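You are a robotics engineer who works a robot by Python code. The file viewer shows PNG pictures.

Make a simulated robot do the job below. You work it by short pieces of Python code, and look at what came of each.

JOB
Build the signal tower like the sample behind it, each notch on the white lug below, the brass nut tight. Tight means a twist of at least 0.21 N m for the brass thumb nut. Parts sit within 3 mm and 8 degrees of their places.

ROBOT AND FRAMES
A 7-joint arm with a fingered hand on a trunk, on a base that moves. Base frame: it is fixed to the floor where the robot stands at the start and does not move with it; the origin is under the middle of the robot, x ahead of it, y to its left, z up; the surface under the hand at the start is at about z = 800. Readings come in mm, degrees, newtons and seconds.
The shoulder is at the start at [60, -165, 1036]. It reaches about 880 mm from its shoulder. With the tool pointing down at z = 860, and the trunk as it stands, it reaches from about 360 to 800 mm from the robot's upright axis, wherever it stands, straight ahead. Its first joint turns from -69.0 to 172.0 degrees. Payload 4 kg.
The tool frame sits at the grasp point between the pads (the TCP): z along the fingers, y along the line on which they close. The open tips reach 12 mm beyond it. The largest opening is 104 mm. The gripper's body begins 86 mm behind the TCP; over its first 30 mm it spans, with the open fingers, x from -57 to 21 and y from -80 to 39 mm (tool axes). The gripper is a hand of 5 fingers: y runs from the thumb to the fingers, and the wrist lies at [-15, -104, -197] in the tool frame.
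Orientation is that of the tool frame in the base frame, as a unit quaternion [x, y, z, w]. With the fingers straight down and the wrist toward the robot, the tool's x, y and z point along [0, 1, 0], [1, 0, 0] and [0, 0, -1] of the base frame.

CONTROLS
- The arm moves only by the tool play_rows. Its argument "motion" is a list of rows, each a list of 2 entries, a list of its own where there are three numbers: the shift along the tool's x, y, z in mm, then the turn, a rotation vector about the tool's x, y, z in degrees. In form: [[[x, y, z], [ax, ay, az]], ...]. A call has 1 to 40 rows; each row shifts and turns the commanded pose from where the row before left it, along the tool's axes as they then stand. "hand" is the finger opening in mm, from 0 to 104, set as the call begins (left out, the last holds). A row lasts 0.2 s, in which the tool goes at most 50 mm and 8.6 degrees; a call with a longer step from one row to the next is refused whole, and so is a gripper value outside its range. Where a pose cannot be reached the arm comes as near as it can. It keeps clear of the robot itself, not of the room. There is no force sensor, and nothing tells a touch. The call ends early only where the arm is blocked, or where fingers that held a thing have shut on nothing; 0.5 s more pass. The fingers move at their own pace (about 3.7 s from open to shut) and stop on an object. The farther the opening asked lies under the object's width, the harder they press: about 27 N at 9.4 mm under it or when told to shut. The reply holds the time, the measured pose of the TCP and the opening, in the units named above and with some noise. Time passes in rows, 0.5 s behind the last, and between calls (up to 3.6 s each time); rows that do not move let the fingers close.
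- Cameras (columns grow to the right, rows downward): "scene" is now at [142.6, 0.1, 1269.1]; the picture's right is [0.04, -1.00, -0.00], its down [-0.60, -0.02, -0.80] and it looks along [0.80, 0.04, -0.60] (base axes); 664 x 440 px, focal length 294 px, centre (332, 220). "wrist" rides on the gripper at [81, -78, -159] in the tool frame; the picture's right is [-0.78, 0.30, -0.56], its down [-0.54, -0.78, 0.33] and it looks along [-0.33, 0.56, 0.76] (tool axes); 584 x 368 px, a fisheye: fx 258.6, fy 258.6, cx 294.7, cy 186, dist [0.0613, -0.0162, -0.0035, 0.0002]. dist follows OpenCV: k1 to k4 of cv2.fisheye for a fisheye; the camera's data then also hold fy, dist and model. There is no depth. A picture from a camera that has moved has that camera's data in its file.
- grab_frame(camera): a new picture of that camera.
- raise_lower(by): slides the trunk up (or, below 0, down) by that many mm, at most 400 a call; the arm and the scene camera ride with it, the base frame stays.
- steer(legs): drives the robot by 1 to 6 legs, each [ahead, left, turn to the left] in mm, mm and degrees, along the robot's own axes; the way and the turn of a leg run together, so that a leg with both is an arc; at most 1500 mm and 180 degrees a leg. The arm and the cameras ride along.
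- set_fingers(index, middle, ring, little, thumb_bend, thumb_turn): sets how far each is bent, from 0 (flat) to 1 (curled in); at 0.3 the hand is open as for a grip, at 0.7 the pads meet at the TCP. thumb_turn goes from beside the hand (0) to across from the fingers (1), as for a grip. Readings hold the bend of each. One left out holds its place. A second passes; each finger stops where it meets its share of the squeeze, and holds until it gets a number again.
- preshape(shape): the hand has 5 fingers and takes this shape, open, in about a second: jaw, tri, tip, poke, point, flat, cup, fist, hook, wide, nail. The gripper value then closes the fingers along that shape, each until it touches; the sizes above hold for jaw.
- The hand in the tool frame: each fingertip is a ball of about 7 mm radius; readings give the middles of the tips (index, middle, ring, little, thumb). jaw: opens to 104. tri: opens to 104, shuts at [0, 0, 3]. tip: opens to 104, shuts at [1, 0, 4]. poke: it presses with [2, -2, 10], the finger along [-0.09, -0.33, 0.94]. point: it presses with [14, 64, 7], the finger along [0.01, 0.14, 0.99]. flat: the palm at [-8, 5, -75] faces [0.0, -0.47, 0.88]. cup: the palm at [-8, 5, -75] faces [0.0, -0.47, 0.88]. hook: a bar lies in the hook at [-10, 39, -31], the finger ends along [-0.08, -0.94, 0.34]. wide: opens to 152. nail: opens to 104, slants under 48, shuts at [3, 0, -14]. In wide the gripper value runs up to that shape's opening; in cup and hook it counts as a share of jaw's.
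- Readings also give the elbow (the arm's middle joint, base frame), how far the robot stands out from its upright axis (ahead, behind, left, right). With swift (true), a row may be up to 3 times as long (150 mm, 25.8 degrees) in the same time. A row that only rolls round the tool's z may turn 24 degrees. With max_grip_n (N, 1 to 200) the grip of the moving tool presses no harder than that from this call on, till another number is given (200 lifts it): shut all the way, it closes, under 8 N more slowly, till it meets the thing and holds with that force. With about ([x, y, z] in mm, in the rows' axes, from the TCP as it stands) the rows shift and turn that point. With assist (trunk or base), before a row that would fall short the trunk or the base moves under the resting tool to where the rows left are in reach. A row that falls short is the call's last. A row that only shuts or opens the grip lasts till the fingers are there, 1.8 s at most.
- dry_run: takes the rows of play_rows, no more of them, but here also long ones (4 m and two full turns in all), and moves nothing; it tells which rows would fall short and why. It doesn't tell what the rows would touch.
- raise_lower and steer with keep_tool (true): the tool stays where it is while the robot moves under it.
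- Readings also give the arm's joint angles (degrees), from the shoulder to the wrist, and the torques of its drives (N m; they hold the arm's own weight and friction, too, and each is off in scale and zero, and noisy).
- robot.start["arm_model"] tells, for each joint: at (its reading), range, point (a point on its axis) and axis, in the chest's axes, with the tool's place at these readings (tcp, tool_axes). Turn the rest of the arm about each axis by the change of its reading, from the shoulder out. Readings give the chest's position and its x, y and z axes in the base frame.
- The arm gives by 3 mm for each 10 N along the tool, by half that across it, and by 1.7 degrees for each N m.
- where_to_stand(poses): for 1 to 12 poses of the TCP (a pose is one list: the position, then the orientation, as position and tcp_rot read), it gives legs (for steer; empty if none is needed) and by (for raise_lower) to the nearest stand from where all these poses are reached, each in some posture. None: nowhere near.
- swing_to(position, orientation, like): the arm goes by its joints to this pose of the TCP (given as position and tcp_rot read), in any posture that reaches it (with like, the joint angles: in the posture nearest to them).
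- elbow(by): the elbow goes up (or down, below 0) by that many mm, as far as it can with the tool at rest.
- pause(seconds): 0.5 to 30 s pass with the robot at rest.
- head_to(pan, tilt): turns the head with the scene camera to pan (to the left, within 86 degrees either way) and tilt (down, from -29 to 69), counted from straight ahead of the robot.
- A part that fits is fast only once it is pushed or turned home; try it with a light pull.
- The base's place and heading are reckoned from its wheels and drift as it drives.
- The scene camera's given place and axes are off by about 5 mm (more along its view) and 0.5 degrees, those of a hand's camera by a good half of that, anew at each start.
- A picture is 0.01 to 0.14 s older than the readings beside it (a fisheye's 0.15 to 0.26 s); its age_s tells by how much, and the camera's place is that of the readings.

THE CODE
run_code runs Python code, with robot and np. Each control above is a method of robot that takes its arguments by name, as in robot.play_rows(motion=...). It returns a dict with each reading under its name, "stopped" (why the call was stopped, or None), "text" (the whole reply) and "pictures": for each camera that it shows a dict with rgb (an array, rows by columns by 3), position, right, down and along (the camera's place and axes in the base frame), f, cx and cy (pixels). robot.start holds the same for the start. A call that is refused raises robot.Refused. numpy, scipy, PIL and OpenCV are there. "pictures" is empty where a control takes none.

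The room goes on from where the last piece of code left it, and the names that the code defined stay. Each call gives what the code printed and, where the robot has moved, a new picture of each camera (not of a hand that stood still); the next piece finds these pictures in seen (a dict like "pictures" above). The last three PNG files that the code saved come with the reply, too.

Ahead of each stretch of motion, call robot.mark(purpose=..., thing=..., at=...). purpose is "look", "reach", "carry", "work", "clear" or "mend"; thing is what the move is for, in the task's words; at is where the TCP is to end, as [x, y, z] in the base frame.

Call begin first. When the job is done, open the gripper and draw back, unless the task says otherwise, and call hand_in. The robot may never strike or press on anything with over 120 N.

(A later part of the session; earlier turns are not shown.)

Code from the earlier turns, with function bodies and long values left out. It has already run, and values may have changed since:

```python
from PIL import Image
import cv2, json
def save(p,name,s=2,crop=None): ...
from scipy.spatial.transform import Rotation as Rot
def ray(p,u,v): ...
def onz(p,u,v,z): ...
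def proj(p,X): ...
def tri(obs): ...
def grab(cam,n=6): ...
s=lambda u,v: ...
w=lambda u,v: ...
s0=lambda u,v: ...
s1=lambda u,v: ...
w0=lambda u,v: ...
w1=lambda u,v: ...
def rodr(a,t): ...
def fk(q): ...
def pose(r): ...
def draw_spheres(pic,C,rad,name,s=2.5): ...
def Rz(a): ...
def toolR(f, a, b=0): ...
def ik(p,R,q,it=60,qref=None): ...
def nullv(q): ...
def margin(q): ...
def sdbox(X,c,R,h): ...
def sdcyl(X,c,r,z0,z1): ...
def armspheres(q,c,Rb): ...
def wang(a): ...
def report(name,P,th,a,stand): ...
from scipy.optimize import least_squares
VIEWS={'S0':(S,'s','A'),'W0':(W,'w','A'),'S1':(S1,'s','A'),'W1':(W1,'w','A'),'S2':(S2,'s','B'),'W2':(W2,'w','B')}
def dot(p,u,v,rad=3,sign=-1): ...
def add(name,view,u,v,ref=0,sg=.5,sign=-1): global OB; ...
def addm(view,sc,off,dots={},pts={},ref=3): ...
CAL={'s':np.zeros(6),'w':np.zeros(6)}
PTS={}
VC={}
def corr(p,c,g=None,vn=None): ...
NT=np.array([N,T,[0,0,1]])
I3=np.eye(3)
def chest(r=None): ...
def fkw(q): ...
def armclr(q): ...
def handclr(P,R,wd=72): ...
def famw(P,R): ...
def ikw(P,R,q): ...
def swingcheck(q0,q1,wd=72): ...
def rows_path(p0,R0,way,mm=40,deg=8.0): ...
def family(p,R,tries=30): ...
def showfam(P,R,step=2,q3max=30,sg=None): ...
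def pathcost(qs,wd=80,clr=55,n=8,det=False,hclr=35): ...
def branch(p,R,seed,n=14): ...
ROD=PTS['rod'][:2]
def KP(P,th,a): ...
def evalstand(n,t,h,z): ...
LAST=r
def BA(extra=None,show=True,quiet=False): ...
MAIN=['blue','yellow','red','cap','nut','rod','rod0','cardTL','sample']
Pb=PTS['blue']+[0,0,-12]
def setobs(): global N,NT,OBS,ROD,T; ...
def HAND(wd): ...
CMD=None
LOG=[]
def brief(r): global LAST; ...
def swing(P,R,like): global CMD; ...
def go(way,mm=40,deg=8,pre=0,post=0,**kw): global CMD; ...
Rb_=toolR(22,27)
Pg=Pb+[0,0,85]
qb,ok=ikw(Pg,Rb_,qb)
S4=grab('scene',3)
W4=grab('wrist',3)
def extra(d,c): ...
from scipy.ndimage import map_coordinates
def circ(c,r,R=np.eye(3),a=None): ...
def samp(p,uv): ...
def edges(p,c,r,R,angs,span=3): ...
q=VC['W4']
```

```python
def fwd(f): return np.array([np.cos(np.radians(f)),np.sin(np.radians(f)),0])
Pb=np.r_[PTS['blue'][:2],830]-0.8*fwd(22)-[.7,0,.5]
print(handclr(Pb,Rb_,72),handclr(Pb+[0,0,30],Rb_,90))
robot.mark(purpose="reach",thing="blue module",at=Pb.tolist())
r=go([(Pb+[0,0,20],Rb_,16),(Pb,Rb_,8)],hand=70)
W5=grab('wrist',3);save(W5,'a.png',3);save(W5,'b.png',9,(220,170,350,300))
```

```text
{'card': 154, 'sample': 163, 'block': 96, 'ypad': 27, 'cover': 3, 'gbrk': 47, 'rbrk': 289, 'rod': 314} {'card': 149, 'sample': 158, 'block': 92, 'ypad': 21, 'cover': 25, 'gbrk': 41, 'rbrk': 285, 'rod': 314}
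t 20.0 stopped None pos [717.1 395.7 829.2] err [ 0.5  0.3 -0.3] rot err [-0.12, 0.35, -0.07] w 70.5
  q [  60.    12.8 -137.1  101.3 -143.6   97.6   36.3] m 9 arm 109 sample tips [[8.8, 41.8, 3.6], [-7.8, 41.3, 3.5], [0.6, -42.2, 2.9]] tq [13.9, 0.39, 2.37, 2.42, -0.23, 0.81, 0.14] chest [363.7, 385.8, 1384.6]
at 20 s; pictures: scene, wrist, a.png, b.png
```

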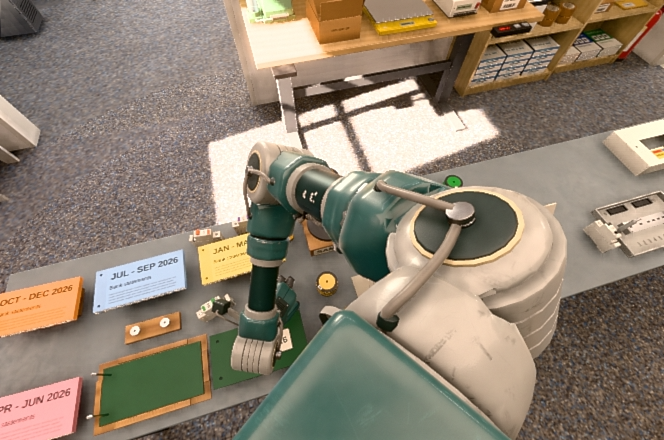

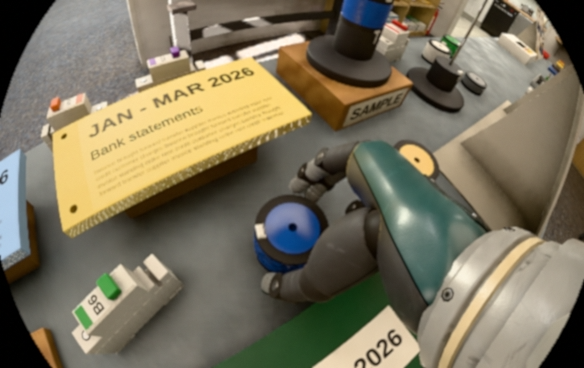

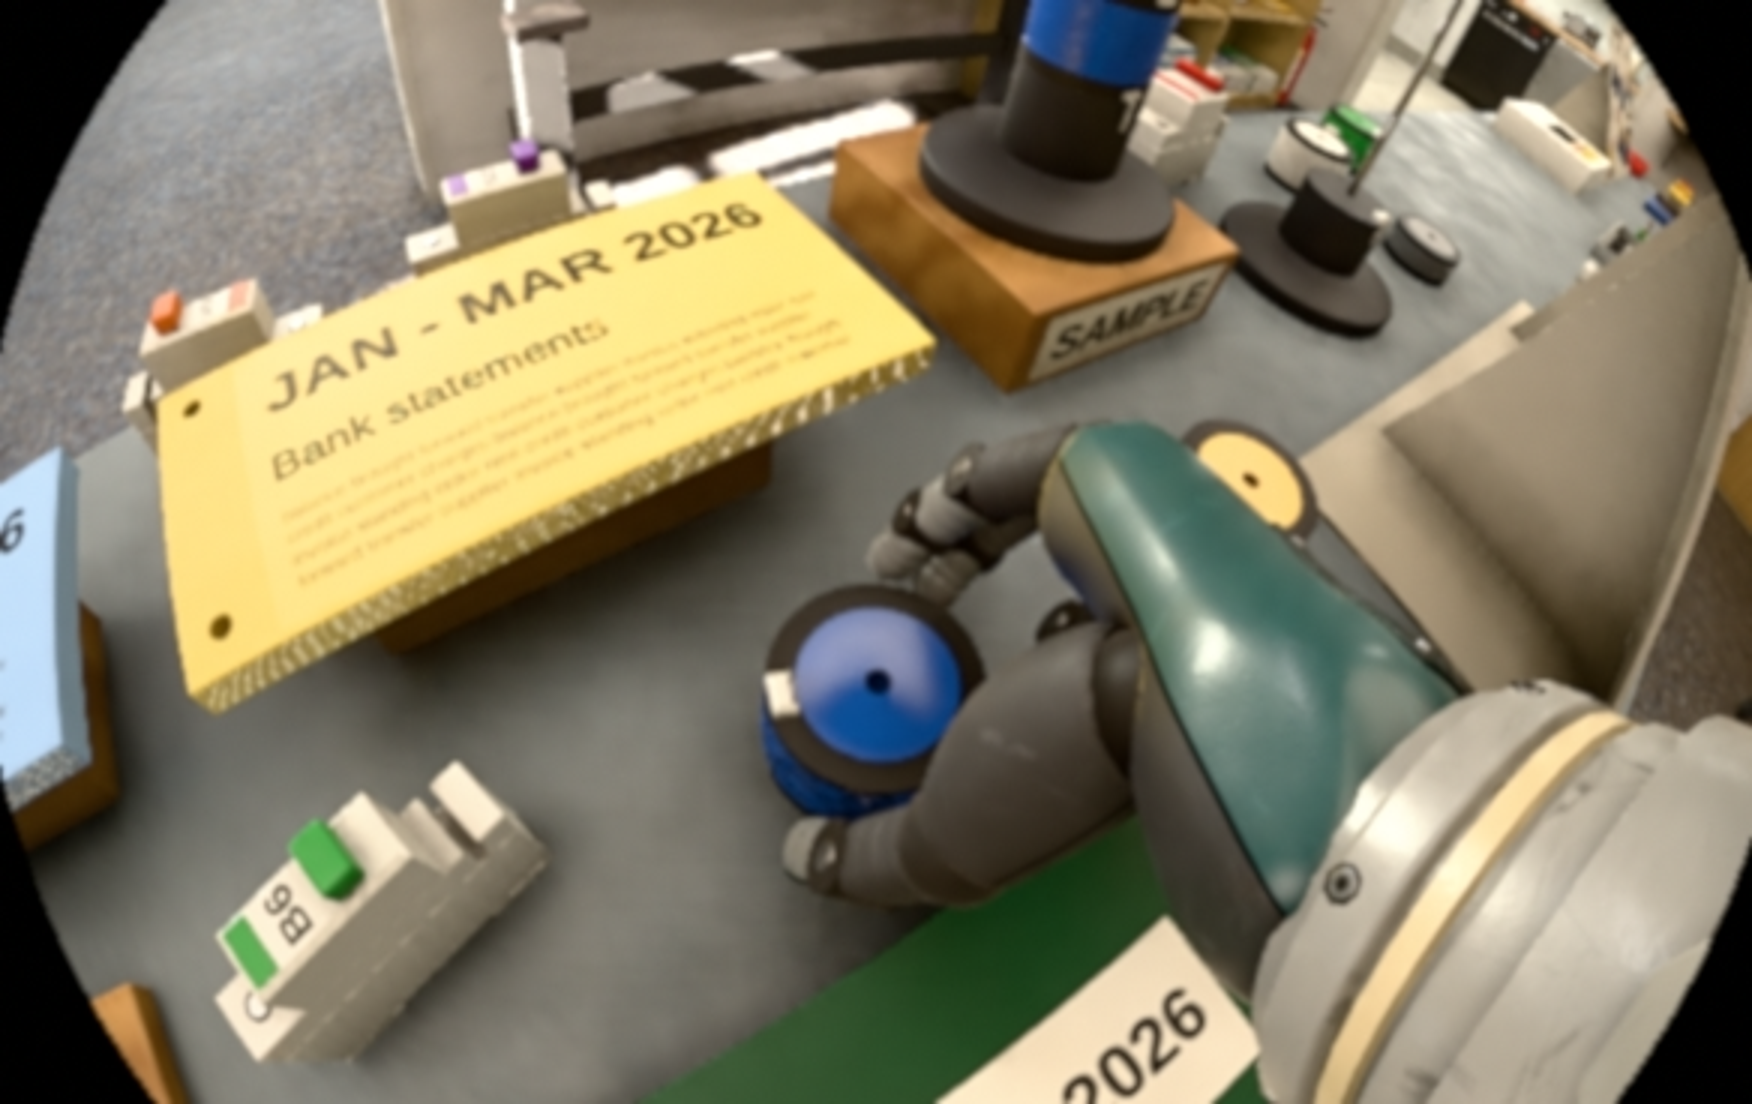

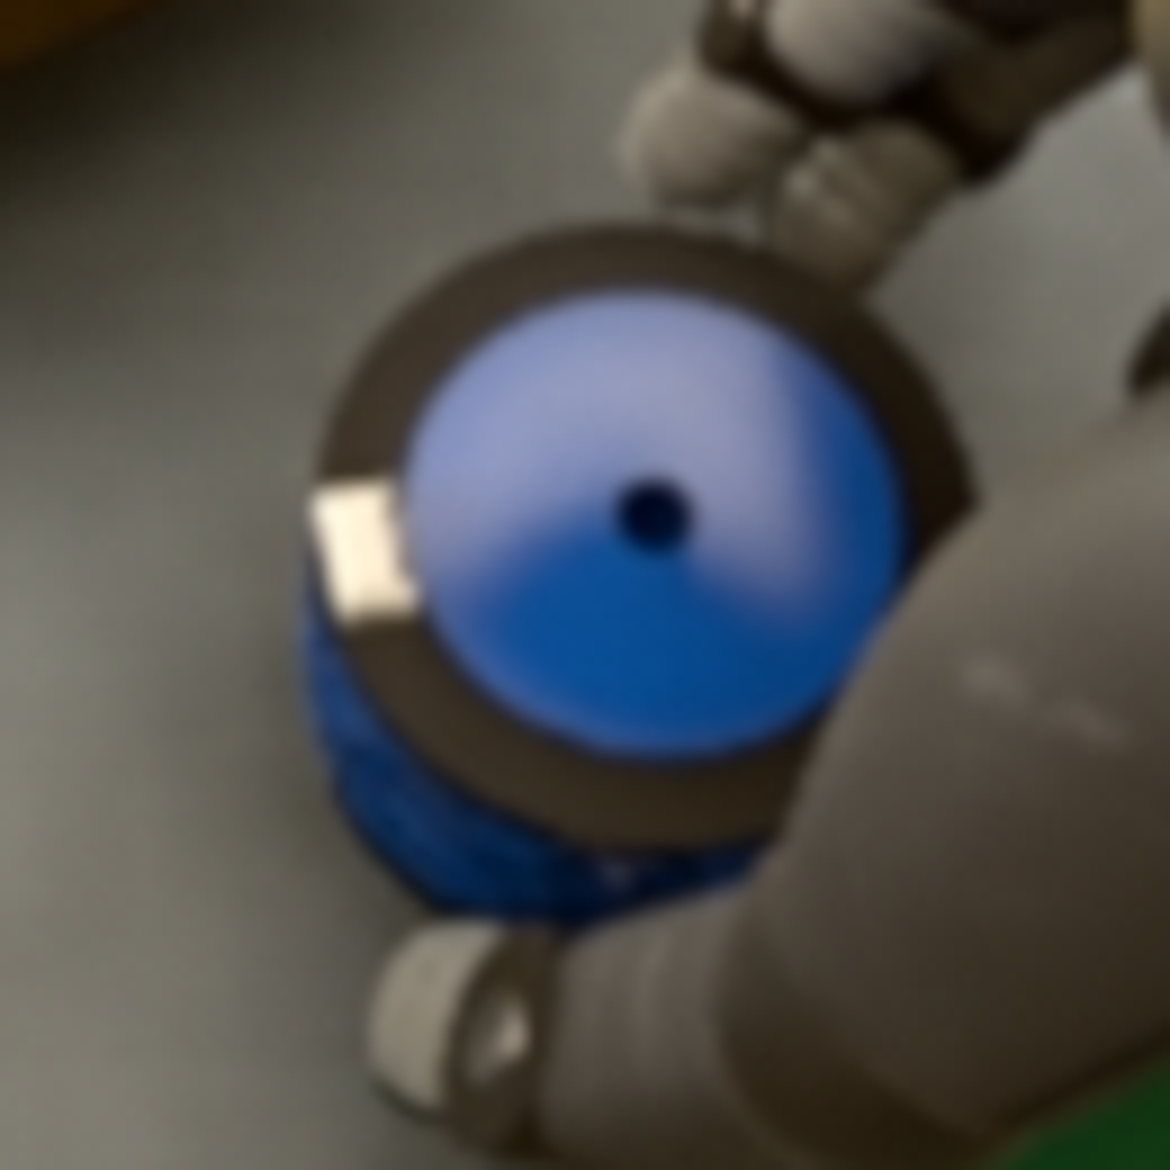

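```python
VIEWS['W5']=(W5,'w','C')
addm('W5',3,(0,0),dict(yh1=(192,408),yh2=(220,627),yellow=(1250,480)),dict(ypad=(756,171),bpad=(58,446),lab=(1166,916),ypad2=(938,342),blkFL=(838,143),blkNR=(1240,248),rod0=(1352,190),baselug=(1380,218),cap=(1430,235)),5)
def fitcirc(p,c,r,R,angs,span):
    # centre in the plane and radius from edge points
    for it in range(2):
        uv,rr=edges(p,c,r,R,angs,span);a=np.radians(angs);A=np.c_[np.cos(a),np.sin(a),np.ones(len(a))]
        x=least_squares(lambda x:A@x-rr,[0,0,r],loss='soft_l1',f_scale=.15).x;c=c+x[0]*R[:,0]+x[1]*R[:,1];r=x[2]
    return c,r,np.std(A@x-rr)
q=corr(W5,CAL['w']);c0=onz(q,220+653/9,170+515/9,839.5);print(c0)
for r_,an,sp in((2.8,np.arange(0,360,20),2),(20.7,np.arange(-100,190,8),2.5),(27.5,np.r_[-90:35:8,100:170:8],2.5)): print(fitcirc(q,c0,r_,I3,an,sp))
c,_,_=fitcirc(q,c0,2.8,I3,np.arange(0,360,20),2);add('blue','W5',*proj(q,c),0,.2)
BA(extra,show=MAIN,quiet=True)
p,R=pose(LAST);print('top centre in tool',R.T@(c-p), 'pinch err',Rz(-22)@(c-p))
C=np.array(LAST['fingertips'])[[0,1,4]];draw_spheres(corr(W5,CAL['w']),p+C@R.T,[7]*3,'a.png',8);Image.open('a.png').crop((220*8,160*8,360*8,310*8)).save('a.png')
```

```text
[718.9 395.8 839.5]
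(array([718.7, 395.7, 839.5]), np.float64(3.020400472908653), np.float64(0.06575848952289441))
(array([718.7, 395.7, 839.5]), np.float64(20.418896039342915), np.float64(0.3546562219888473))
(array([718.3, 395.8, 839.5]), np.float64(27.931465734907544), np.float64(0.7837441258196434))
cost 53 282 {'s': [1.21, 3.94, 5.25, -0.52, 0.46, 0.37], 'w': [0.15, 0.24, -2.47, -0.1, -0.24, -0.15]} sd {'s': [1.66, 1.73, 2.26, 0.11, 0.13, 0.14], 'w': [1.25, 1.17, 2.26, 0.11, 0.1, 0.13]} {'A': array([-1.4,  5.8, -0.7]), 'B': array([-9.9,  8.1, -1.4])}
W3 19 rms 0.49 [-0.01, 0.01, 0.06, -0.02, 0.01, -0.06] []
W4 16 rms 0.24 [0.51, -0.36, -0.72, 0.03, -0.03, -0.0] []
W5 13 rms 0.41 [-0.43, 0.45, 0.66, -0.02, 0.02, 0.08] []
blue [718.  395.  837.8] [1.2 1.2 2.5] nt 581 578
cap [ 639.6 -135.7  821.9] [1.9 1.8 2.7] nt 652 46
cardTL [ 617.2  193.5 1060.8] [1.6 1.5 2.6] nt 540 357
nut [852.9 270.6 811.9] [1.3 1.3 2.7] nt 745 496
red [571.7 292.9 837.8] [1.3 1.4 2.5] nt 468 440
rod [ 701.9   -3.6 1022.7] [1.7 1.7 2.5] nt 676 191
rod0 [702.   -3.6 857.6] [1.7 1.7 2.7] nt 676 191
sample [ 815.8  159.1 1068.8] [1.5 1.5 2.7] nt 740 378
yellow [670.2 250.7 837.8] [1.3 1.4 2.5] nt 575 426
top centre in tool [ 5.9  0.6 -8.5] pinch err [ 1.5 -0.6 10.3]
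at 20 s; pictures: a.png
```

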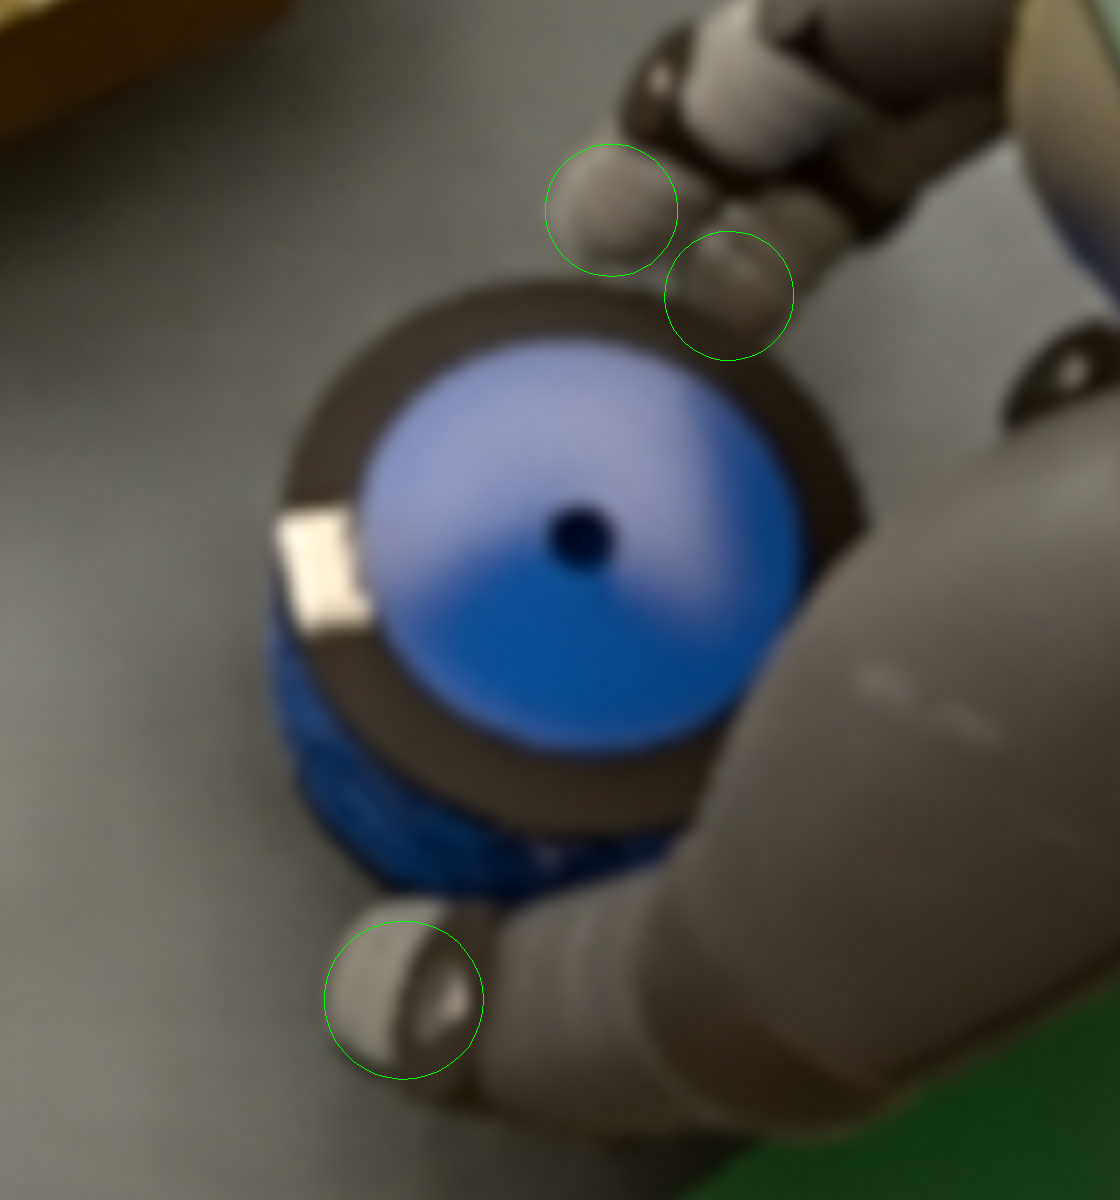

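```python
r=go([],pre=1,hand=0,max_grip_n=14)
W6=grab('wrist',4);save(W6,'b.png',9,(220,170,350,300))
for pic,rr in((W4,LOG[0][1]),(W5,LOG[1][1]),(W6,LOG[2][1])):
    p,R=pose(rr);print(R.T@(pic['position']-p),(R.T@np.array([pic['right'],pic['down'],pic['along']]).T).round(4).tolist(),pic['position'])
print(r['text'])
```

```text
t 21.9 stopped None pos [717.1 395.8 829.2] err [ 0.5  0.4 -0.3] rot err [-0.12, 0.35, -0.07] w 47.3
  q [  60.1   12.8 -137.1  101.3 -143.6   97.5   36.3] m 9 arm 111 sample tips [[8.4, 29.3, 3.4], [-9.4, 30.4, 3.5], [-0.5, -33.3, 2.3]] tq [13.22, -0.16, 2.63, 2.42, -0.17, 0.98, 0.16] chest [363.8, 386.1, 1384.7]
[  80.1  -78.7 -157.8] [[-0.7757, -0.5354, -0.3343], [0.2964, -0.7767, 0.5558], [-0.5571, 0.3319, 0.7612]] [ 692.4  467.9 1089. ]
[  81.7  -78.  -160.6] [[-0.7764, -0.5353, -0.3327], [0.2962, -0.7759, 0.5571], [-0.5564, 0.3339, 0.761]] [ 688.9  468.4 1009.4]
[  81.6  -78.  -160.5] [[-0.7758, -0.536, -0.3328], [0.2969, -0.7756, 0.557], [-0.5568, 0.3333, 0.7609]] [ 688.9  468.5 1009.3]
time: 21.9
position: [717.1, 395.8, 829.2]
tcp_rot: [0.955, 0.185, 0.226, -0.044]
width: 47.3
shape: tri
bend: [0.52, 0.52, 0.99, 1.0, 0.52, 1.0]
fingertips: [[8.4, 29.3, 3.4], [-9.4, 30.4, 3.5], [-25.0, -7.5, -61.5], [-36.0, -8.1, -66.1], [-0.5, -33.3, 2.3]]
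joint angles: [60.1, 12.8, -137.1, 101.3, -143.6, 97.5, 36.3]
joint torques: [13.22, -0.16, 2.63, 2.42, -0.17, 0.98, 0.16]
elbow: [757.1, 281.9, 1206.8]
joints allow a turn about the tool's z of: [270.0, -30.0]
trunk travel left (down, up): [-880.0, 30.0]
robot x, y, heading: [357.9, 386.3, 18.8]
stands out: [423.0, 240.0, 240.0, 299.0]
chest position: [363.8, 386.1, 1384.7]
chest axes: [[0.9477, 0.319, -0.002], [-0.319, 0.9477, 0.0016], [0.0024, -0.0008, 1.0]]
head pan, tilt: [-49.9, 60.1]
at 22 s; pictures: scene, wrist, b.png
```

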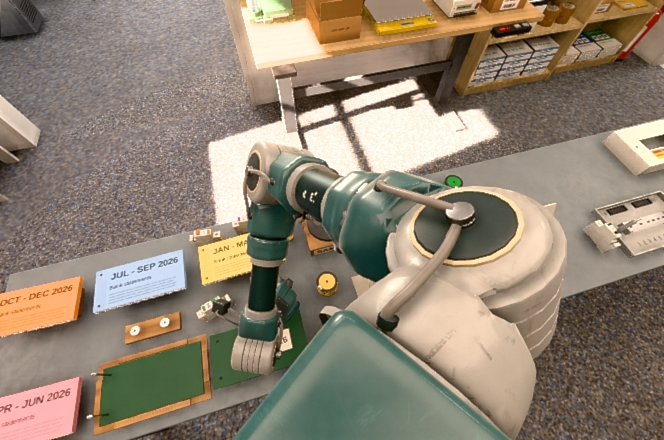

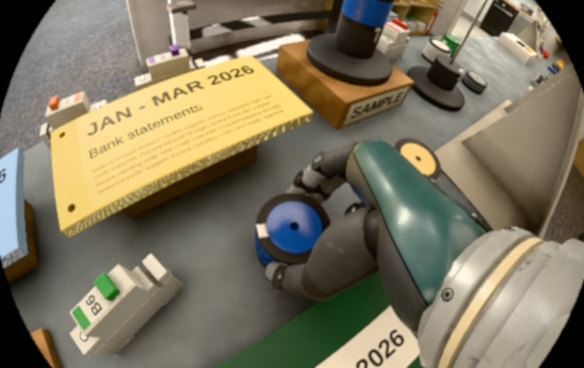

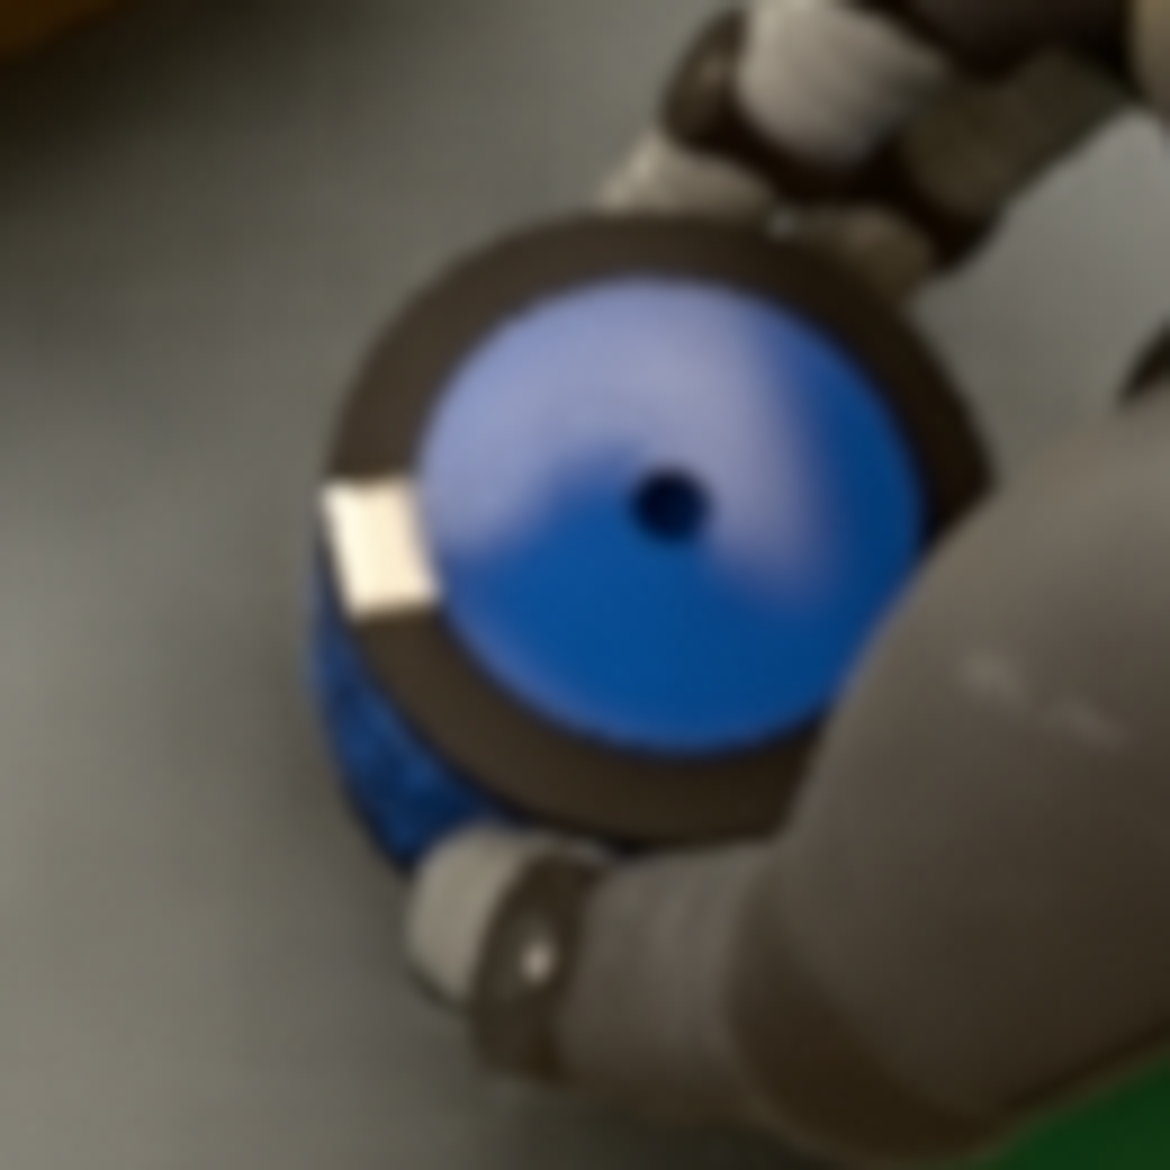

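```python
CAMP=np.array([81,-78.3,-159.2]);CAMR=Rot.from_matrix(np.array([[-0.776,-0.5355,-0.3333],[0.2965,-0.776,0.5566],[-0.5568,0.333,0.761]])).as_matrix()
def camat(pic,P,R,cal=True):
    q=dict(pic);q['position']=P+R@CAMP;q['right'],q['down'],q['along']=(R@CAMR).T
    return corr(q,CAL['w']) if cal else q
def edge_px(pic,uv,nrm,span=3.5,gam=1.0):
    # half level crossing along the normal, along the colour difference
    t=np.linspace(-span,span,29);I=(np.clip(samp(pic,uv[:,None]+t[None,:,None]*nrm[:,None]),0,255)/255)**gam*255
    a=I[:,:4].mean(1);b=I[:,-4:].mean(1);d=b-a;con=np.linalg.norm(d,axis=1);f=((I-a[:,None])*d[:,None]).sum(2)/np.maximum(con**2,1e-6)[:,None]
    off=np.zeros(len(uv))
    for i in range(len(uv)):
        k=np.where((f[i,:-1]<.5)&(f[i,1:]>=.5))[0]
        if not len(k): con[i]=0;continue
        k=k[np.argmin(np.abs(t[k]))];off[i]=t[k]+(t[1]-t[0])*(.5-f[i,k])/(f[i,k+1]-f[i,k])
    return off,con
def circ_px(q,c,r,R,angs):
    uv=proj(q,circ(c,r,R,angs));tg=proj(q,circ(c,r,R,np.asarray(angs)+.5))-proj(q,circ(c,r,R,np.asarray(angs)-.5));n=np.c_[-tg[:,1],tg[:,0]];n/=np.linalg.norm(n,axis=1)[:,None]
    n*=np.sign(((uv-proj(q,c))*n).sum(1))[:,None];return uv,n
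def fitbody(q,c,circs,R=np.eye(3),gam=1.0,fixz=False,name=None,tilt=True,mincon=25,span=3.5,crop=None):
    # circs: (dz, r, angles)
    x=np.zeros(5);c=np.array(c,float)
    def body(x): return c+x[:3]*[1,1,0 if fixz else 1],Rot.from_rotvec(np.radians(np.r_[x[3:5],0])*tilt).as_matrix()@R
    for it in range(4):
        cc,RR=body(x);E=[]
        for dz,r,an in circs:
            rr=r*(1+x[2]/100) if fixz else r
            uv,n=circ_px(q,cc+dz*RR[:,2],rr,RR,an);off,con=edge_px(q,uv,n,span+(1.5 if it==0 else 0),gam);m=con>mincon;E.append((uv[m]+off[m,None]*n[m],n[m],np.asarray(an)[m]))
        def res(x,sep=False):
            cc,RR=body(x);o=[((e-proj(q,circ(cc+dz*RR[:,2],r*(1+x[2]/100) if fixz else r,RR,an)))*n).sum(1) for (dz,r,_),(e,n,an) in zip(circs,E)]
            return o if sep else np.r_[np.concatenate(o),x*1e-3]
        x=least_squares(res,x,loss='cauchy',f_scale=.6 if it<2 else .2).x
    cc,RR=body(x);o=res(x,True)
    print('centre',cc.round(2).tolist(),'axis lean deg',np.degrees(RR[:2,2]).round(2).tolist(),'scale %.2f'%x[2] if fixz else '',[(len(e),round(float(np.median(e)),2),round(float(np.median(np.abs(e-np.median(e)))),2)) for e in o if len(e)])
    if name:
        s_=9;u0=(proj(q,cc)-60).astype(int) if crop is None else np.array(crop[:2]);sz=120 if crop is None else crop[2]
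        im=np.array(Image.fromarray(q['rgb']).crop((*u0,*(u0+sz))).resize((sz*s_,sz*s_),Image.BICUBIC))
        for (dz,r,an),(e,n,_) in zip(circs,E):
            cv2.polylines(im,[((proj(q,circ(cc+dz*RR[:,2],r*(1+x[2]/100) if fixz else r,RR))-u0)*s_).astype(np.int32)],True,(0,255,0),1)
            for pt in e: cv2.circle(im,tuple(((pt-u0)*s_).astype(int).tolist()),2,(255,0,255),-1)
        Image.fromarray(im).save(name)
    return cc,RR
H0=toolR(0,27)  # hand-level frame: x forward, y left, z up, origin TCP
q5=camat(W5,np.zeros(3),H0);q6=camat(W6,np.zeros(3),H0)
ain=np.r_[-160:12:4,56:160:4];aout=np.r_[-135:12:4,56:125:4]
for gam in(1,2.2):
    fitbody(q5,[1.5,-.6,9],[(0,20.7,ain)],gam=gam,fixz=True,mincon=12);fitbody(q5,[1.5,-.6,9],[(0,27.5,aout)],gam=gam,fixz=True,mincon=12)
fitbody(q5,[1.5,-.6,9],[(0,20.7,ain),(0,3,np.r_[0:360:30]),(0,27.5,aout),(-40,27.5,np.r_[40:80:4])],name='a.png')
fitbody(q6,[1.5,-.6,9],[(0,20.7,ain)])
fitbody(q6,[1.5,-.6,9],[(0,20.7,ain),(0,3,np.r_[0:360:30]),(0,27.5,aout),(-40,27.5,np.r_[40:70:4])],name='b.png')
```

```text
centre [0.7, -0.05, 9.0] axis lean deg [-0.03, -0.33] scale -1.51 [(69, -0.0, 0.04)]
centre [1.07, 0.48, 9.0] axis lean deg [1.36, 3.15] scale -0.79 [(55, -0.0, 0.12)]
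centre [0.79, 0.02, 9.0] axis lean deg [-0.22, -0.36] scale -3.59 [(69, 0.0, 0.04)]
centre [-0.17, 0.95, 9.0] axis lean deg [-3.11, 1.59] scale 2.83 [(45, -0.0, 0.08)]
centre [0.76, -0.57, 7.93] axis lean deg [-0.04, -1.21]  [(69, -0.08, 0.06), (12, 0.05, 0.07), (54, 0.49, 0.37), (10, 0.03, 0.09)]
centre [-0.3, -1.53, 8.56] axis lean deg [-0.32, 0.54]  [(69, 0.0, 0.05)]
centre [-0.23, -0.46, 11.01] axis lean deg [-1.08, -0.98]  [(69, -0.13, 0.12), (12, 0.04, 0.05), (53, 0.48, 0.42), (7, 0.03, 0.16)]
at 22 s; pictures: a.png, b.png
```

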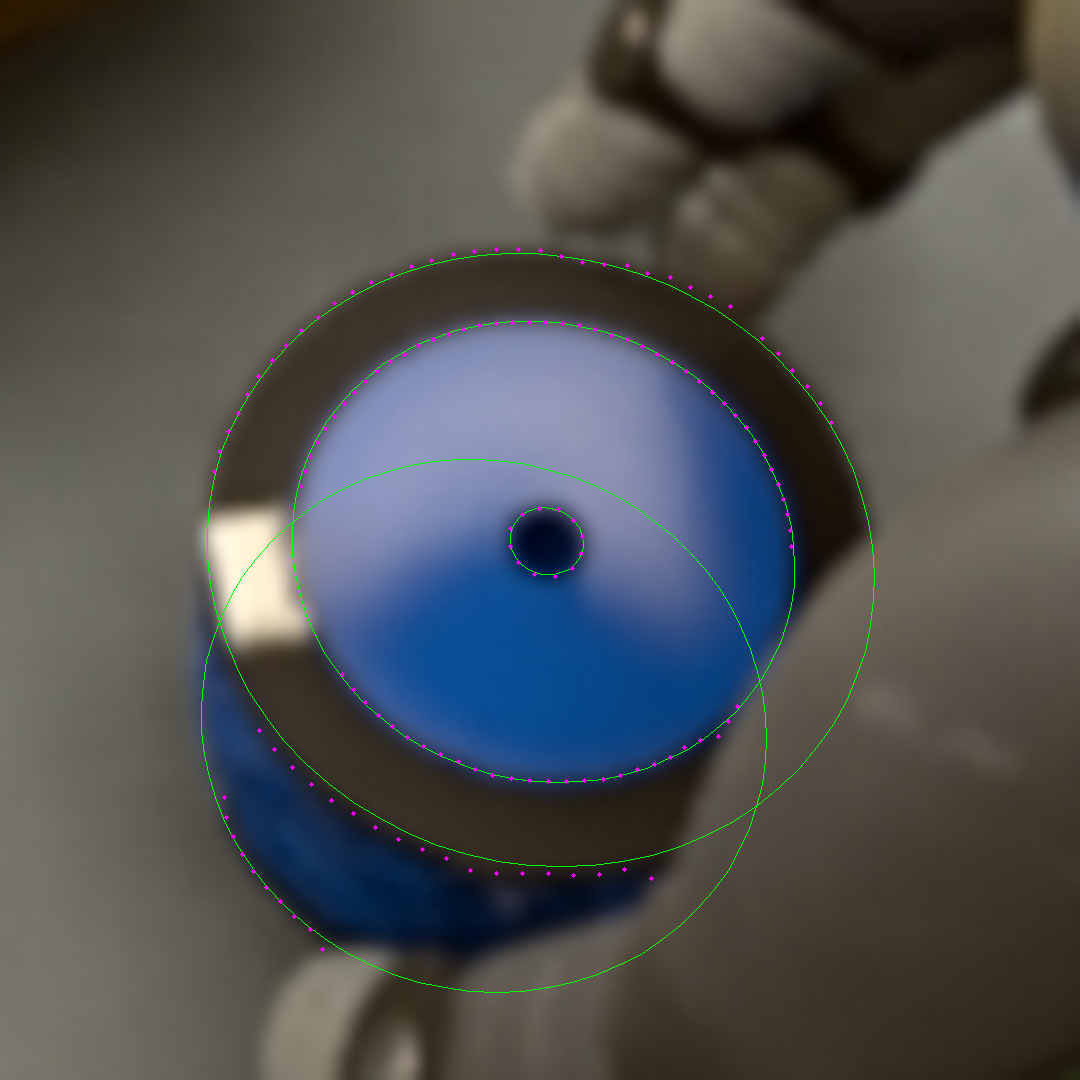

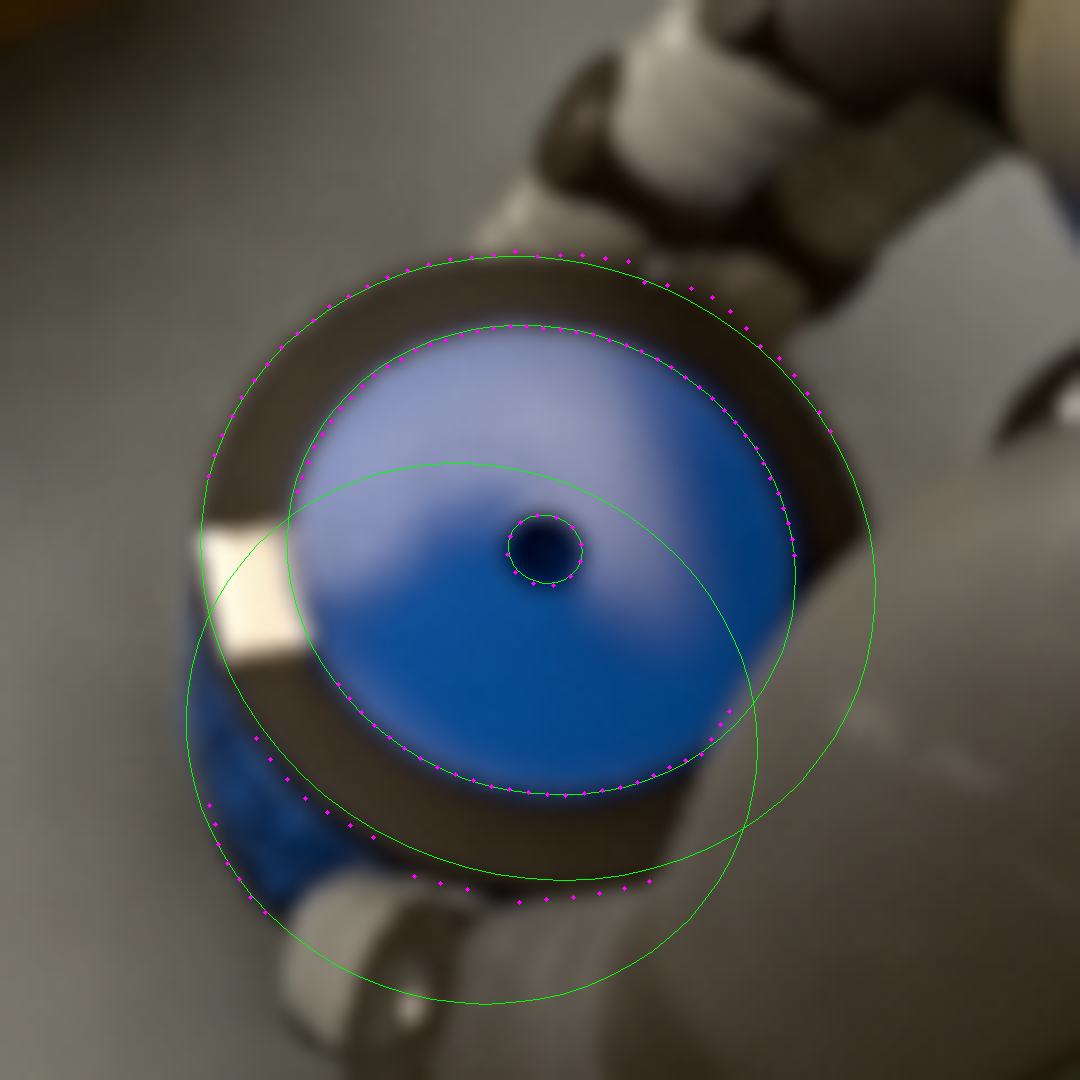

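```python
setobs()
def left(f): return fwd(f+90)
def dry(way,mm=40,deg=8):
    rows=[];cur=CMD
    for wv in way:
        rows=rows+rows_path(*cur,[wv[:2]],wv[2] if len(wv)>2 else mm,wv[3] if len(wv)>3 else deg);cur=(np.array(wv[0],float),wv[1])
    print(len(rows),robot.dry_run(motion=rows)['text'].split('\n')[0])
def simpath(way,wd=55,q=None,cur=None,every=2,skip=()):
    q=np.array(LAST['joint angles']) if q is None else q;cur=cur or CMD
    for wv in way:
        P,R=np.array(wv[0],float),wv[1];rv=Rot.from_matrix(cur[1].T@R).as_rotvec()
        for i,k in enumerate(np.linspace(0,1,7)[1:]):
            p=cur[0]+(P-cur[0])*k;RR=cur[1]@Rot.from_rotvec(rv*k).as_matrix();q,ok=ikw(p,RR,q);h={a:b for a,b in handclr(p,RR,wd).items() if a not in skip};m=min(h,key=h.get)
            if i%every==every-1: print((NT@p).round(0),q.round(0),'m %d'%margin(q),m,h[m],'arm %d %s'%armclr(q))
        cur=(P,R)
    return q
fr=122.5;Rr=toolR(fr,27);Pv=np.r_[ROD,1085]-60*left(fr)-25*fwd(fr);print(NT@Pv)
way=[(CMD[0]+[0,0,25],Rb_,13),(CMD[0]+[0,0,100],Rb_,30),(NT.T@[625,520,1080],toolR(45,27)),(NT.T@[670,380,1135],toolR(80,27)),(NT.T@[710,270,1125],toolR(110,27)),(Pv,Rr,25)]
simpath(way);dry(way)
showfam(Pv,Rr,2,-40,1);print();showfam(np.r_[ROD,888],Rr,2,-40,1)
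```

```text
[ 733.7  220.1 1085. ]
[579. 579. 838.] [  61.   13. -137.  103. -144.   98.   37.] m 9 cover 10 arm 112 sample
[579. 579. 846.] [  62.   14. -137.  104. -143.   99.   37.] m 10 cover 18 arm 114 sample
[579. 579. 854.] [  62.   14. -136.  106. -143.  100.   37.] m 10 cover 24 arm 116 sample
[579. 579. 880.] [  65.   15. -135.  111. -141.  102.   37.] m 11 ypad 34 arm 125 sample
[579. 579. 904.] [  68.   16. -134.  115. -140.  105.   38.] m 10 ypad 46 arm 134 sample
[579. 579. 930.] [  70.   17. -133.  119. -138.  107.   38.] m 8 ypad 65 arm 144 sample
[594. 559. 980.] [  79.   23. -137.  131. -142.  107.   34.] m 7 ypad 100 arm 163 card
[ 610.  540. 1030.] [  89.   29. -143.  142. -147.  105.   28.] m 1 card 98 arm 167 card
[ 625.  520. 1080.] [ 103.   38. -151.  152. -153.   99.   18.] m -7 sample 91 arm 183 card
[ 640.  473. 1098.] [ 125.   53. -180.  156. -177.   82.    3.] m -33 sample 64 arm 180 card
[ 655.  427. 1117.] [ 157.   50. -219.  153. -201.   56.    3.] m -72 sample 41 arm 204 card
[ 670.  380. 1135.] [ 176.   45. -241.  145. -232.   34.   17.] m -93 sample 47 arm 227 card
[ 683.  343. 1132.] [ 191.   49. -252.  135. -269.   20.   40.] m -105 sample 44 arm 226 card
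[ 697.  307. 1128.] [ 183.   49. -251.  124. -301.   31.   65.] m -136 sample 51 arm 233 card
[ 710.  270. 1125.] [ 175.   51. -249.  112. -313.   44.   71.] m -148 sample 67 arm 244 card
[ 718.  253. 1112.] [ 172.   54. -247.  106. -317.   48.   72.] m -153 sample 70 arm 240 card
[ 726.  237. 1098.] [ 169.   57. -246.   99. -322.   52.   73.] m -157 rod 67 arm 238 card
[ 734.  220. 1085.] [ 166.   61. -243.   93. -326.   56.   73.] m -161 rod 56 arm 235 rod
22 would fall short: row 9, 10, 11, 12, 13, 14, 15, 16, 17, 18, 19, 20, 21, 22 (row 9: joint 4 at its end (1 is at the shoulder); short by 13.0 mm and 2.0 degrees; another posture of the arm reaches the last pose; with assist the robot looks for a place from which the rows are in reach)
[ 133.  129. -122.   93.  -72.   83.  144.] m 17 clr 128 card elb [ 422.   67. 1239.]
[ 127.  127. -122.   93.  -68.   78.  142.] m 20 clr 144 card elb [ 422.   56. 1263.]
[ 120.  125. -121.   93.  -63.   74.  140.] m 22 clr 159 card elb [ 424.   48. 1287.]
[ 113.  122. -120.   93.  -58.   70.  138.] m 24 clr 171 card elb [ 428.   42. 1311.]
[ 106.  120. -118.   93.  -53.   66.  135.] m 26 clr 183 card elb [ 433.   39. 1333.]
[  99.  119. -116.   93.  -48.   63.  132.] m 28 clr 192 card elb [ 439.   37. 1354.]
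[  85.  116. -111.   93.  -38.   58.  126.] m 31 clr 207 card elb [ 454.   39. 1390.]
[  71.  114. -104.   93.  -28.   54.  119.] m 33 clr 216 card elb [ 469.   44. 1420.]
[ 57. 113. -97.  93. -19.  52. 112.] m 34 clr 221 card elb [ 486.   53. 1446.]
[ 42. 113. -89.  93.  -9.  50. 105.] m 34 clr 224 card elb [ 503.   64. 1468.]
[ 29. 113. -82.  93.   1.  50.  98.] m 34 clr 227 card elb [ 522.   78. 1487.]
[ 15. 114. -75.  93.  11.  51.  90.] m 32 clr 230 card elb [ 542.   95. 1504.]
[  1. 116. -69.  93.  22.  52.  82.] m 31 clr 233 card elb [ 564.  116. 1517.]
[-12. 119. -64.  93.  32.  56.  74.] m 28 clr 235 rod elb [ 589.  142. 1527.]
[-25. 122. -60.  93.  44.  60.  67.] m 24 clr 235 rod elb [ 616.  173. 1532.]
[-31. 124. -59.  93.  49.  64.  64.] m 22 clr 235 rod elb [ 631.  191. 1531.]
[-38. 127. -58.  93.  55.  67.  61.] m 20 clr 234 rod elb [ 645.  210. 1528.]
[-44. 129. -58.  93.  60.  71.  58.] m 18 clr 233 rod elb [ 660.  230. 1522.]

[ 137.  136. -147.   74.  -69.   69.  116.] m 0 clr 8 card elb [ 400.   86. 1200.]
[ 141.  139. -143.   74.  -76.   73.  117.] m 4 clr 0 card elb [ 393.   99. 1182.]
[  55.   88. -136.   74.   31.   51.   62.] m 10 clr 79 card elb [ 587.  101. 1358.]
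[  48.   88. -129.   74.   30.   51.   62.] m 17 clr 79 card elb [ 585.  100. 1357.]
[  34.   88. -115.   74.   29.   51.   63.] m 32 clr 79 card elb [ 583.   98. 1357.]
[  20.   88. -100.   74.   28.   50.   63.] m 46 clr 78 card elb [ 581.   97. 1356.]
[  7.  88. -86.  74.  27.  50.  64.] m 58 clr 78 card elb [ 579.   96. 1356.]
[ -7.  88. -71.  74.  27.  50.  64.] m 58 clr 78 card elb [ 577.   94. 1356.]
[-21.  88. -57.  74.  25.  50.  65.] m 44 clr 78 card elb [ 575.   93. 1355.]
[-35.  88. -42.  74.  24.  49.  66.] m 31 clr 77 card elb [ 572.   91. 1354.]
at 22 s; pictures: scene, wrist
```

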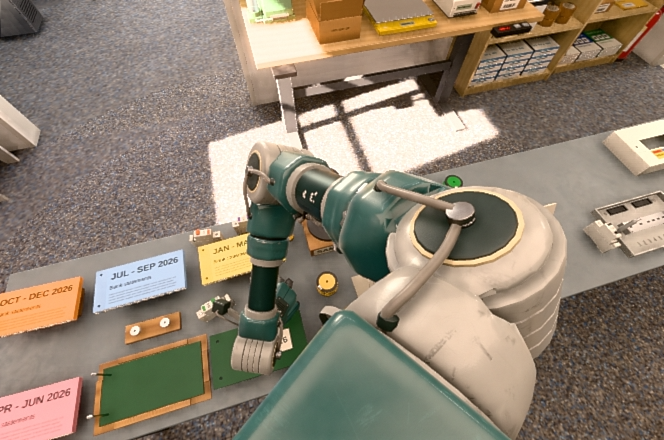

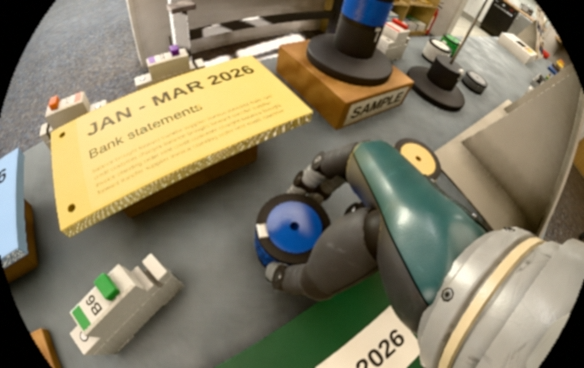

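```python
def showfam(P,R,step=2,cond=lambda q:True):
    F=[q for q in famw(P,R) if cond(q)]; F.sort(key=lambda q:(q[5]>0,q[2]))
    for q in F[::step]: print(q.round(0),'m %d'%margin(q),'clr %d %s'%armclr(q),'elb',(NT@fkw(q)[2][3]).round(0))
showfam(np.r_[ROD,888],Rr,2,lambda q:-45<q[2]<60 and q[5]>0)
Pl=NT.T@[615,565,1000];Rl=toolR(25,27)
ql=simpath([(CMD[0]+[0,0,90],Rb_),(Pl,Rl)])
for seed in ([85,116,-111,93,-38,58,126],[57,113,-97,93,-19,52,112],[15,114,-75,93,11,51,90]):
    qv,ok=ikw(Pv,Rr,seed);print(qv);swingcheck(ql,qv,55)
    simpath([(np.r_[ROD,1062],Rr),(np.r_[ROD,888],Rr)],q=qv,cur=(Pv,Rr),every=3,skip=('rod',))
```

```text
[-36.  88. -41.  74.  24.  49.  66.] m 29 clr 77 card elb [ 572.   91. 1354.]
[-49.  87. -26.  74.  21.  49.  68.] m 16 clr 77 card elb [ 566.   87. 1353.]
[-60.  84. -12.  74.  15.  48.  71.] m 6 clr 75 card elb [ 554.   80. 1348.]
[-63.  79.  -1.  74.   3.  47.  79.] m 2 clr 68 card elb [ 530.   69. 1338.]
[-62.  72.   7.  74. -12.  48.  88.] m 3 clr 60 card elb [ 502.   59. 1321.]
[-59.  66.  13.  74. -27.  50.  96.] m 7 clr 51 card elb [ 473.   55. 1299.]
[-55.  59.  19.  74. -41.  54. 104.] m 11 clr 39 card elb [ 446.   57. 1272.]
[-49.  52.  26.  74. -55.  60. 111.] m 16 clr 24 card elb [ 420.   66. 1239.]
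[-43.  45.  33.  74. -68.  68. 116.] m 22 clr 9 card elb [ 401.   84. 1203.]
[-36.  38.  41.  74. -81.  77. 118.] m 29 clr -4 card elb [ 389.  111. 1166.]
[-29.  31.  49.  74. -93.  86. 119.] m 28 clr -21 card elb [ 388.  145. 1131.]
[ -21.   26.   57.   74. -105.   96.  117.] m 19 clr -35 card elb [ 397.  182. 1102.]
[579. 579. 860.] [  63.   14. -136.  107. -143.  100.   37.] m 10 cover 29 arm 118 sample
[579. 579. 890.] [  66.   16. -135.  113. -141.  103.   37.] m 11 ypad 38 arm 128 sample
[579. 579. 920.] [  69.   17. -134.  118. -139.  106.   38.] m 8 ypad 57 arm 140 sample
[591. 574. 946.] [  73.   20. -133.  123. -138.  107.   36.] m 8 ypad 72 arm 154 sample
[603. 570. 973.] [  77.   22. -133.  127. -137.  107.   34.] m 8 ypad 92 arm 170 sample
[ 615.  565. 1000.] [  82.   26. -133.  131. -136.  107.   32.] m 8 ypad 115 arm 181 card
[  85.2  115.8 -110.7   92.6  -38.2   57.9  125.8]
[ 615.  565. 1000.] z [ 0.4  0.2 -0.9] ypad 115 arm 181 card
[651. 500. 987.] z [ 0.4  0.  -0.9] sample 71 arm 162 sample
[667. 437. 980.] z [ 0.4 -0.2 -0.9] sample 41 arm 134 sample
[667. 384. 979.] z [ 0.3 -0.3 -0.9] sample 13 arm 96 sample
[662. 345. 984.] z [ 0.1 -0.4 -0.9] sample 8 arm 77 sample
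[661. 320. 995.] z [-0.1 -0.4 -0.9] sample 2 arm 90 sample
[ 672.  299. 1014.] z [-0.3 -0.2 -0.9] sample -11 arm 136 sample
[ 699.  271. 1043.] z [-0.4  0.1 -0.9] sample 22 arm 184 rod
[ 734.  220. 1085.] z [-0.2  0.4 -0.9] rod 56 arm 207 card
[ 704.  206. 1074.] [  85.  120. -113.   95.  -38.   58.  122.] m 27 sample 105 arm 187 card
[ 675.  192. 1062.] [  85.  124. -116.   96.  -38.   58.  119.] m 23 card 96 arm 165 card
[675. 192. 975.] [  97.  118. -137.   87.  -33.   52.  108.] m 10 rbrk 94 arm 102 card
[675. 192. 888.] [ 121.  115. -167.   74.  -28.   50.   97.] m -19 rbrk 24 arm 51 card
[ 56.9 112.8 -97.   92.6 -19.   51.8 112.3]
[ 615.  565. 1000.] z [ 0.4  0.2 -0.9] ypad 115 arm 181 card
[621. 494. 970.] z [ 0.3  0.  -0.9] card 71 arm 155 sample
[609. 431. 953.] z [ 0.2 -0.1 -1. ] card 36 arm 121 sample
[588. 384. 949.] z [ 0.1 -0.2 -1. ] card 10 arm 82 sample
[574. 357. 955.] z [-0.1 -0.3 -1. ] card -6 arm 38 sample
[580. 340. 969.] z [-0.3 -0.2 -0.9] sample 2 arm 44 sample
[612. 322. 992.] z [-0.4 -0.  -0.9] sample 9 arm 104 sample
[ 668.  285. 1028.] z [-0.4  0.2 -0.9] sample 14 arm 155 rod
[ 734.  220. 1085.] z [-0.2  0.4 -0.9] rod 56 arm 221 card
[ 704.  206. 1074.] [  58.  116. -102.   95.  -17.   51.  107.] m 31 sample 105 arm 197 card
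[ 675.  192. 1062.] [  60.  118. -107.   96.  -16.   51.  102.] m 28 card 96 arm 174 card
[675. 192. 975.] [  70.  108. -127.   87.   -6.   47.   89.] m 19 rbrk 94 arm 111 card
[675. 192. 888.] [  80.   84. -167.   74.   39.   53.   58.] m -20 rbrk 24 arm 81 card
[ 14.9 114.1 -75.   92.6  11.   50.6  90. ]
[ 615.  565. 1000.] z [ 0.4  0.2 -0.9] ypad 115 arm 181 card
[580. 479. 953.] z [ 0.2  0.  -1. ] card 50 arm 140 sample
[525. 410. 934.] z [-0.1 -0.1 -1. ] card 0 arm 104 sample
[476. 370. 940.] z [-0.3 -0.1 -0.9] card 6 arm 68 card
[454. 356. 958.] z [-0.5 -0.  -0.9] card -7 arm 28 sample
[475. 348. 976.] z [-0.6  0.1 -0.8] card -18 arm 43 sample
[537. 327. 994.] z [-0.6  0.2 -0.8] card -5 arm 65 rod
[ 628.  281. 1025.] z [-0.5  0.4 -0.8] sample 37 arm 135 rod
[ 734.  220. 1085.] z [-0.2  0.4 -0.9] rod 56 arm 231 card
[ 704.  206. 1074.] [ 17. 115. -82.  95.  14.  51.  84.] m 31 sample 105 arm 207 card
[ 675.  192. 1062.] [ 20. 116. -89.  96.  16.  51.  78.] m 31 card 96 arm 184 card
[675. 192. 975.] [ 22. 103. -95.  87.  21.  49.  70.] m 44 rbrk 94 arm 119 card
[675. 192. 888.] [  21.   88. -101.   74.   28.   50.   63.] m 46 rbrk 24 arm 78 card
at 22 s; pictures: none, as the robot has not moved
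```

```python
way=[(CMD[0]+[0,0,20],Rb_,10),(CMD[0]+[0,0,100],Rb_,27),(NT.T@[640,590,985],toolR(37,27)),(NT.T@[700,585,1060],toolR(68,27)),(NT.T@[715,510,1125],toolR(100,27)),(NT.T@[720,390,1140],toolR(118,27)),(NT.T@[728,280,1130],Rr),(Pv,Rr,25)]
simpath(way,every=3);dry(way)
```

```text
[579. 579. 840.] [  61.   13. -137.  103. -144.   98.   37.] m 9 cover 12 arm 112 sample
[579. 579. 850.] [  62.   14. -137.  105. -143.   99.   37.] m 10 cover 21 arm 115 sample
[579. 579. 890.] [  66.   16. -135.  113. -141.  103.   37.] m 11 ypad 38 arm 128 sample
[579. 579. 930.] [  70.   17. -133.  119. -138.  107.   38.] m 8 ypad 65 arm 144 sample
[609. 584. 957.] [  78.   21. -136.  124. -141.  103.   30.] m 10 ypad 74 arm 169 card
[640. 590. 985.] [  86.   25. -140.  128. -146.   97.   22.] m 7 ypad 99 arm 174 card
[ 670.  587. 1022.] [  99.   33. -149.  134. -157.   85.   10.] m -1 sample 94 arm 167 card
[ 700.  585. 1060.] [ 114.   42. -160.  136. -168.   66.   -4.] m -12 sample 92 arm 182 card
[ 708.  548. 1092.] [ 135.   54. -179.  138. -181.   43.  -17.] m -31 sample 85 arm 185 sample
[ 715.  510. 1125.] [ 160.   58. -200.  133. -193.   16.  -23.] m -52 sample 72 arm 207 sample
[ 718.  450. 1132.] [ 187.   64. -224.  128. -205.   -5.  -28.] m -77 sample 53 arm 220 sample
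[ 720.  390. 1140.] [ 210.   65. -243.  120. -204.  -25.  -41.] m -96 sample 51 arm 242 sample
[ 724.  335. 1135.] [ 218.   64. -254.  113. -200.  -35.  -52.] m -106 sample 46 arm 251 rod
[ 728.  280. 1130.] [ 222.   63. -260.  105. -197.  -45.  -61.] m -113 sample 61 arm 253 rod
[ 731.  250. 1108.] [ 224.   65. -266.   99. -194.  -48.  -67.] m -118 sample 69 arm 239 card
[ 734.  220. 1085.] [ 226.   67. -271.   93. -192.  -51.  -73.] m -124 rod 56 arm 223 card
27 would fall short: row 12, 13, 14, 22, 23, 24, 25, 26, 27 (row 12: joint 3, 5 at its end (1 is at the shoulder); short by 11.0 mm and 4.0 degrees; another posture of the arm reaches the last pose; with assist the robot looks for a place from which the rows are in reach)
at 22 s; pictures: scene, wrist
```

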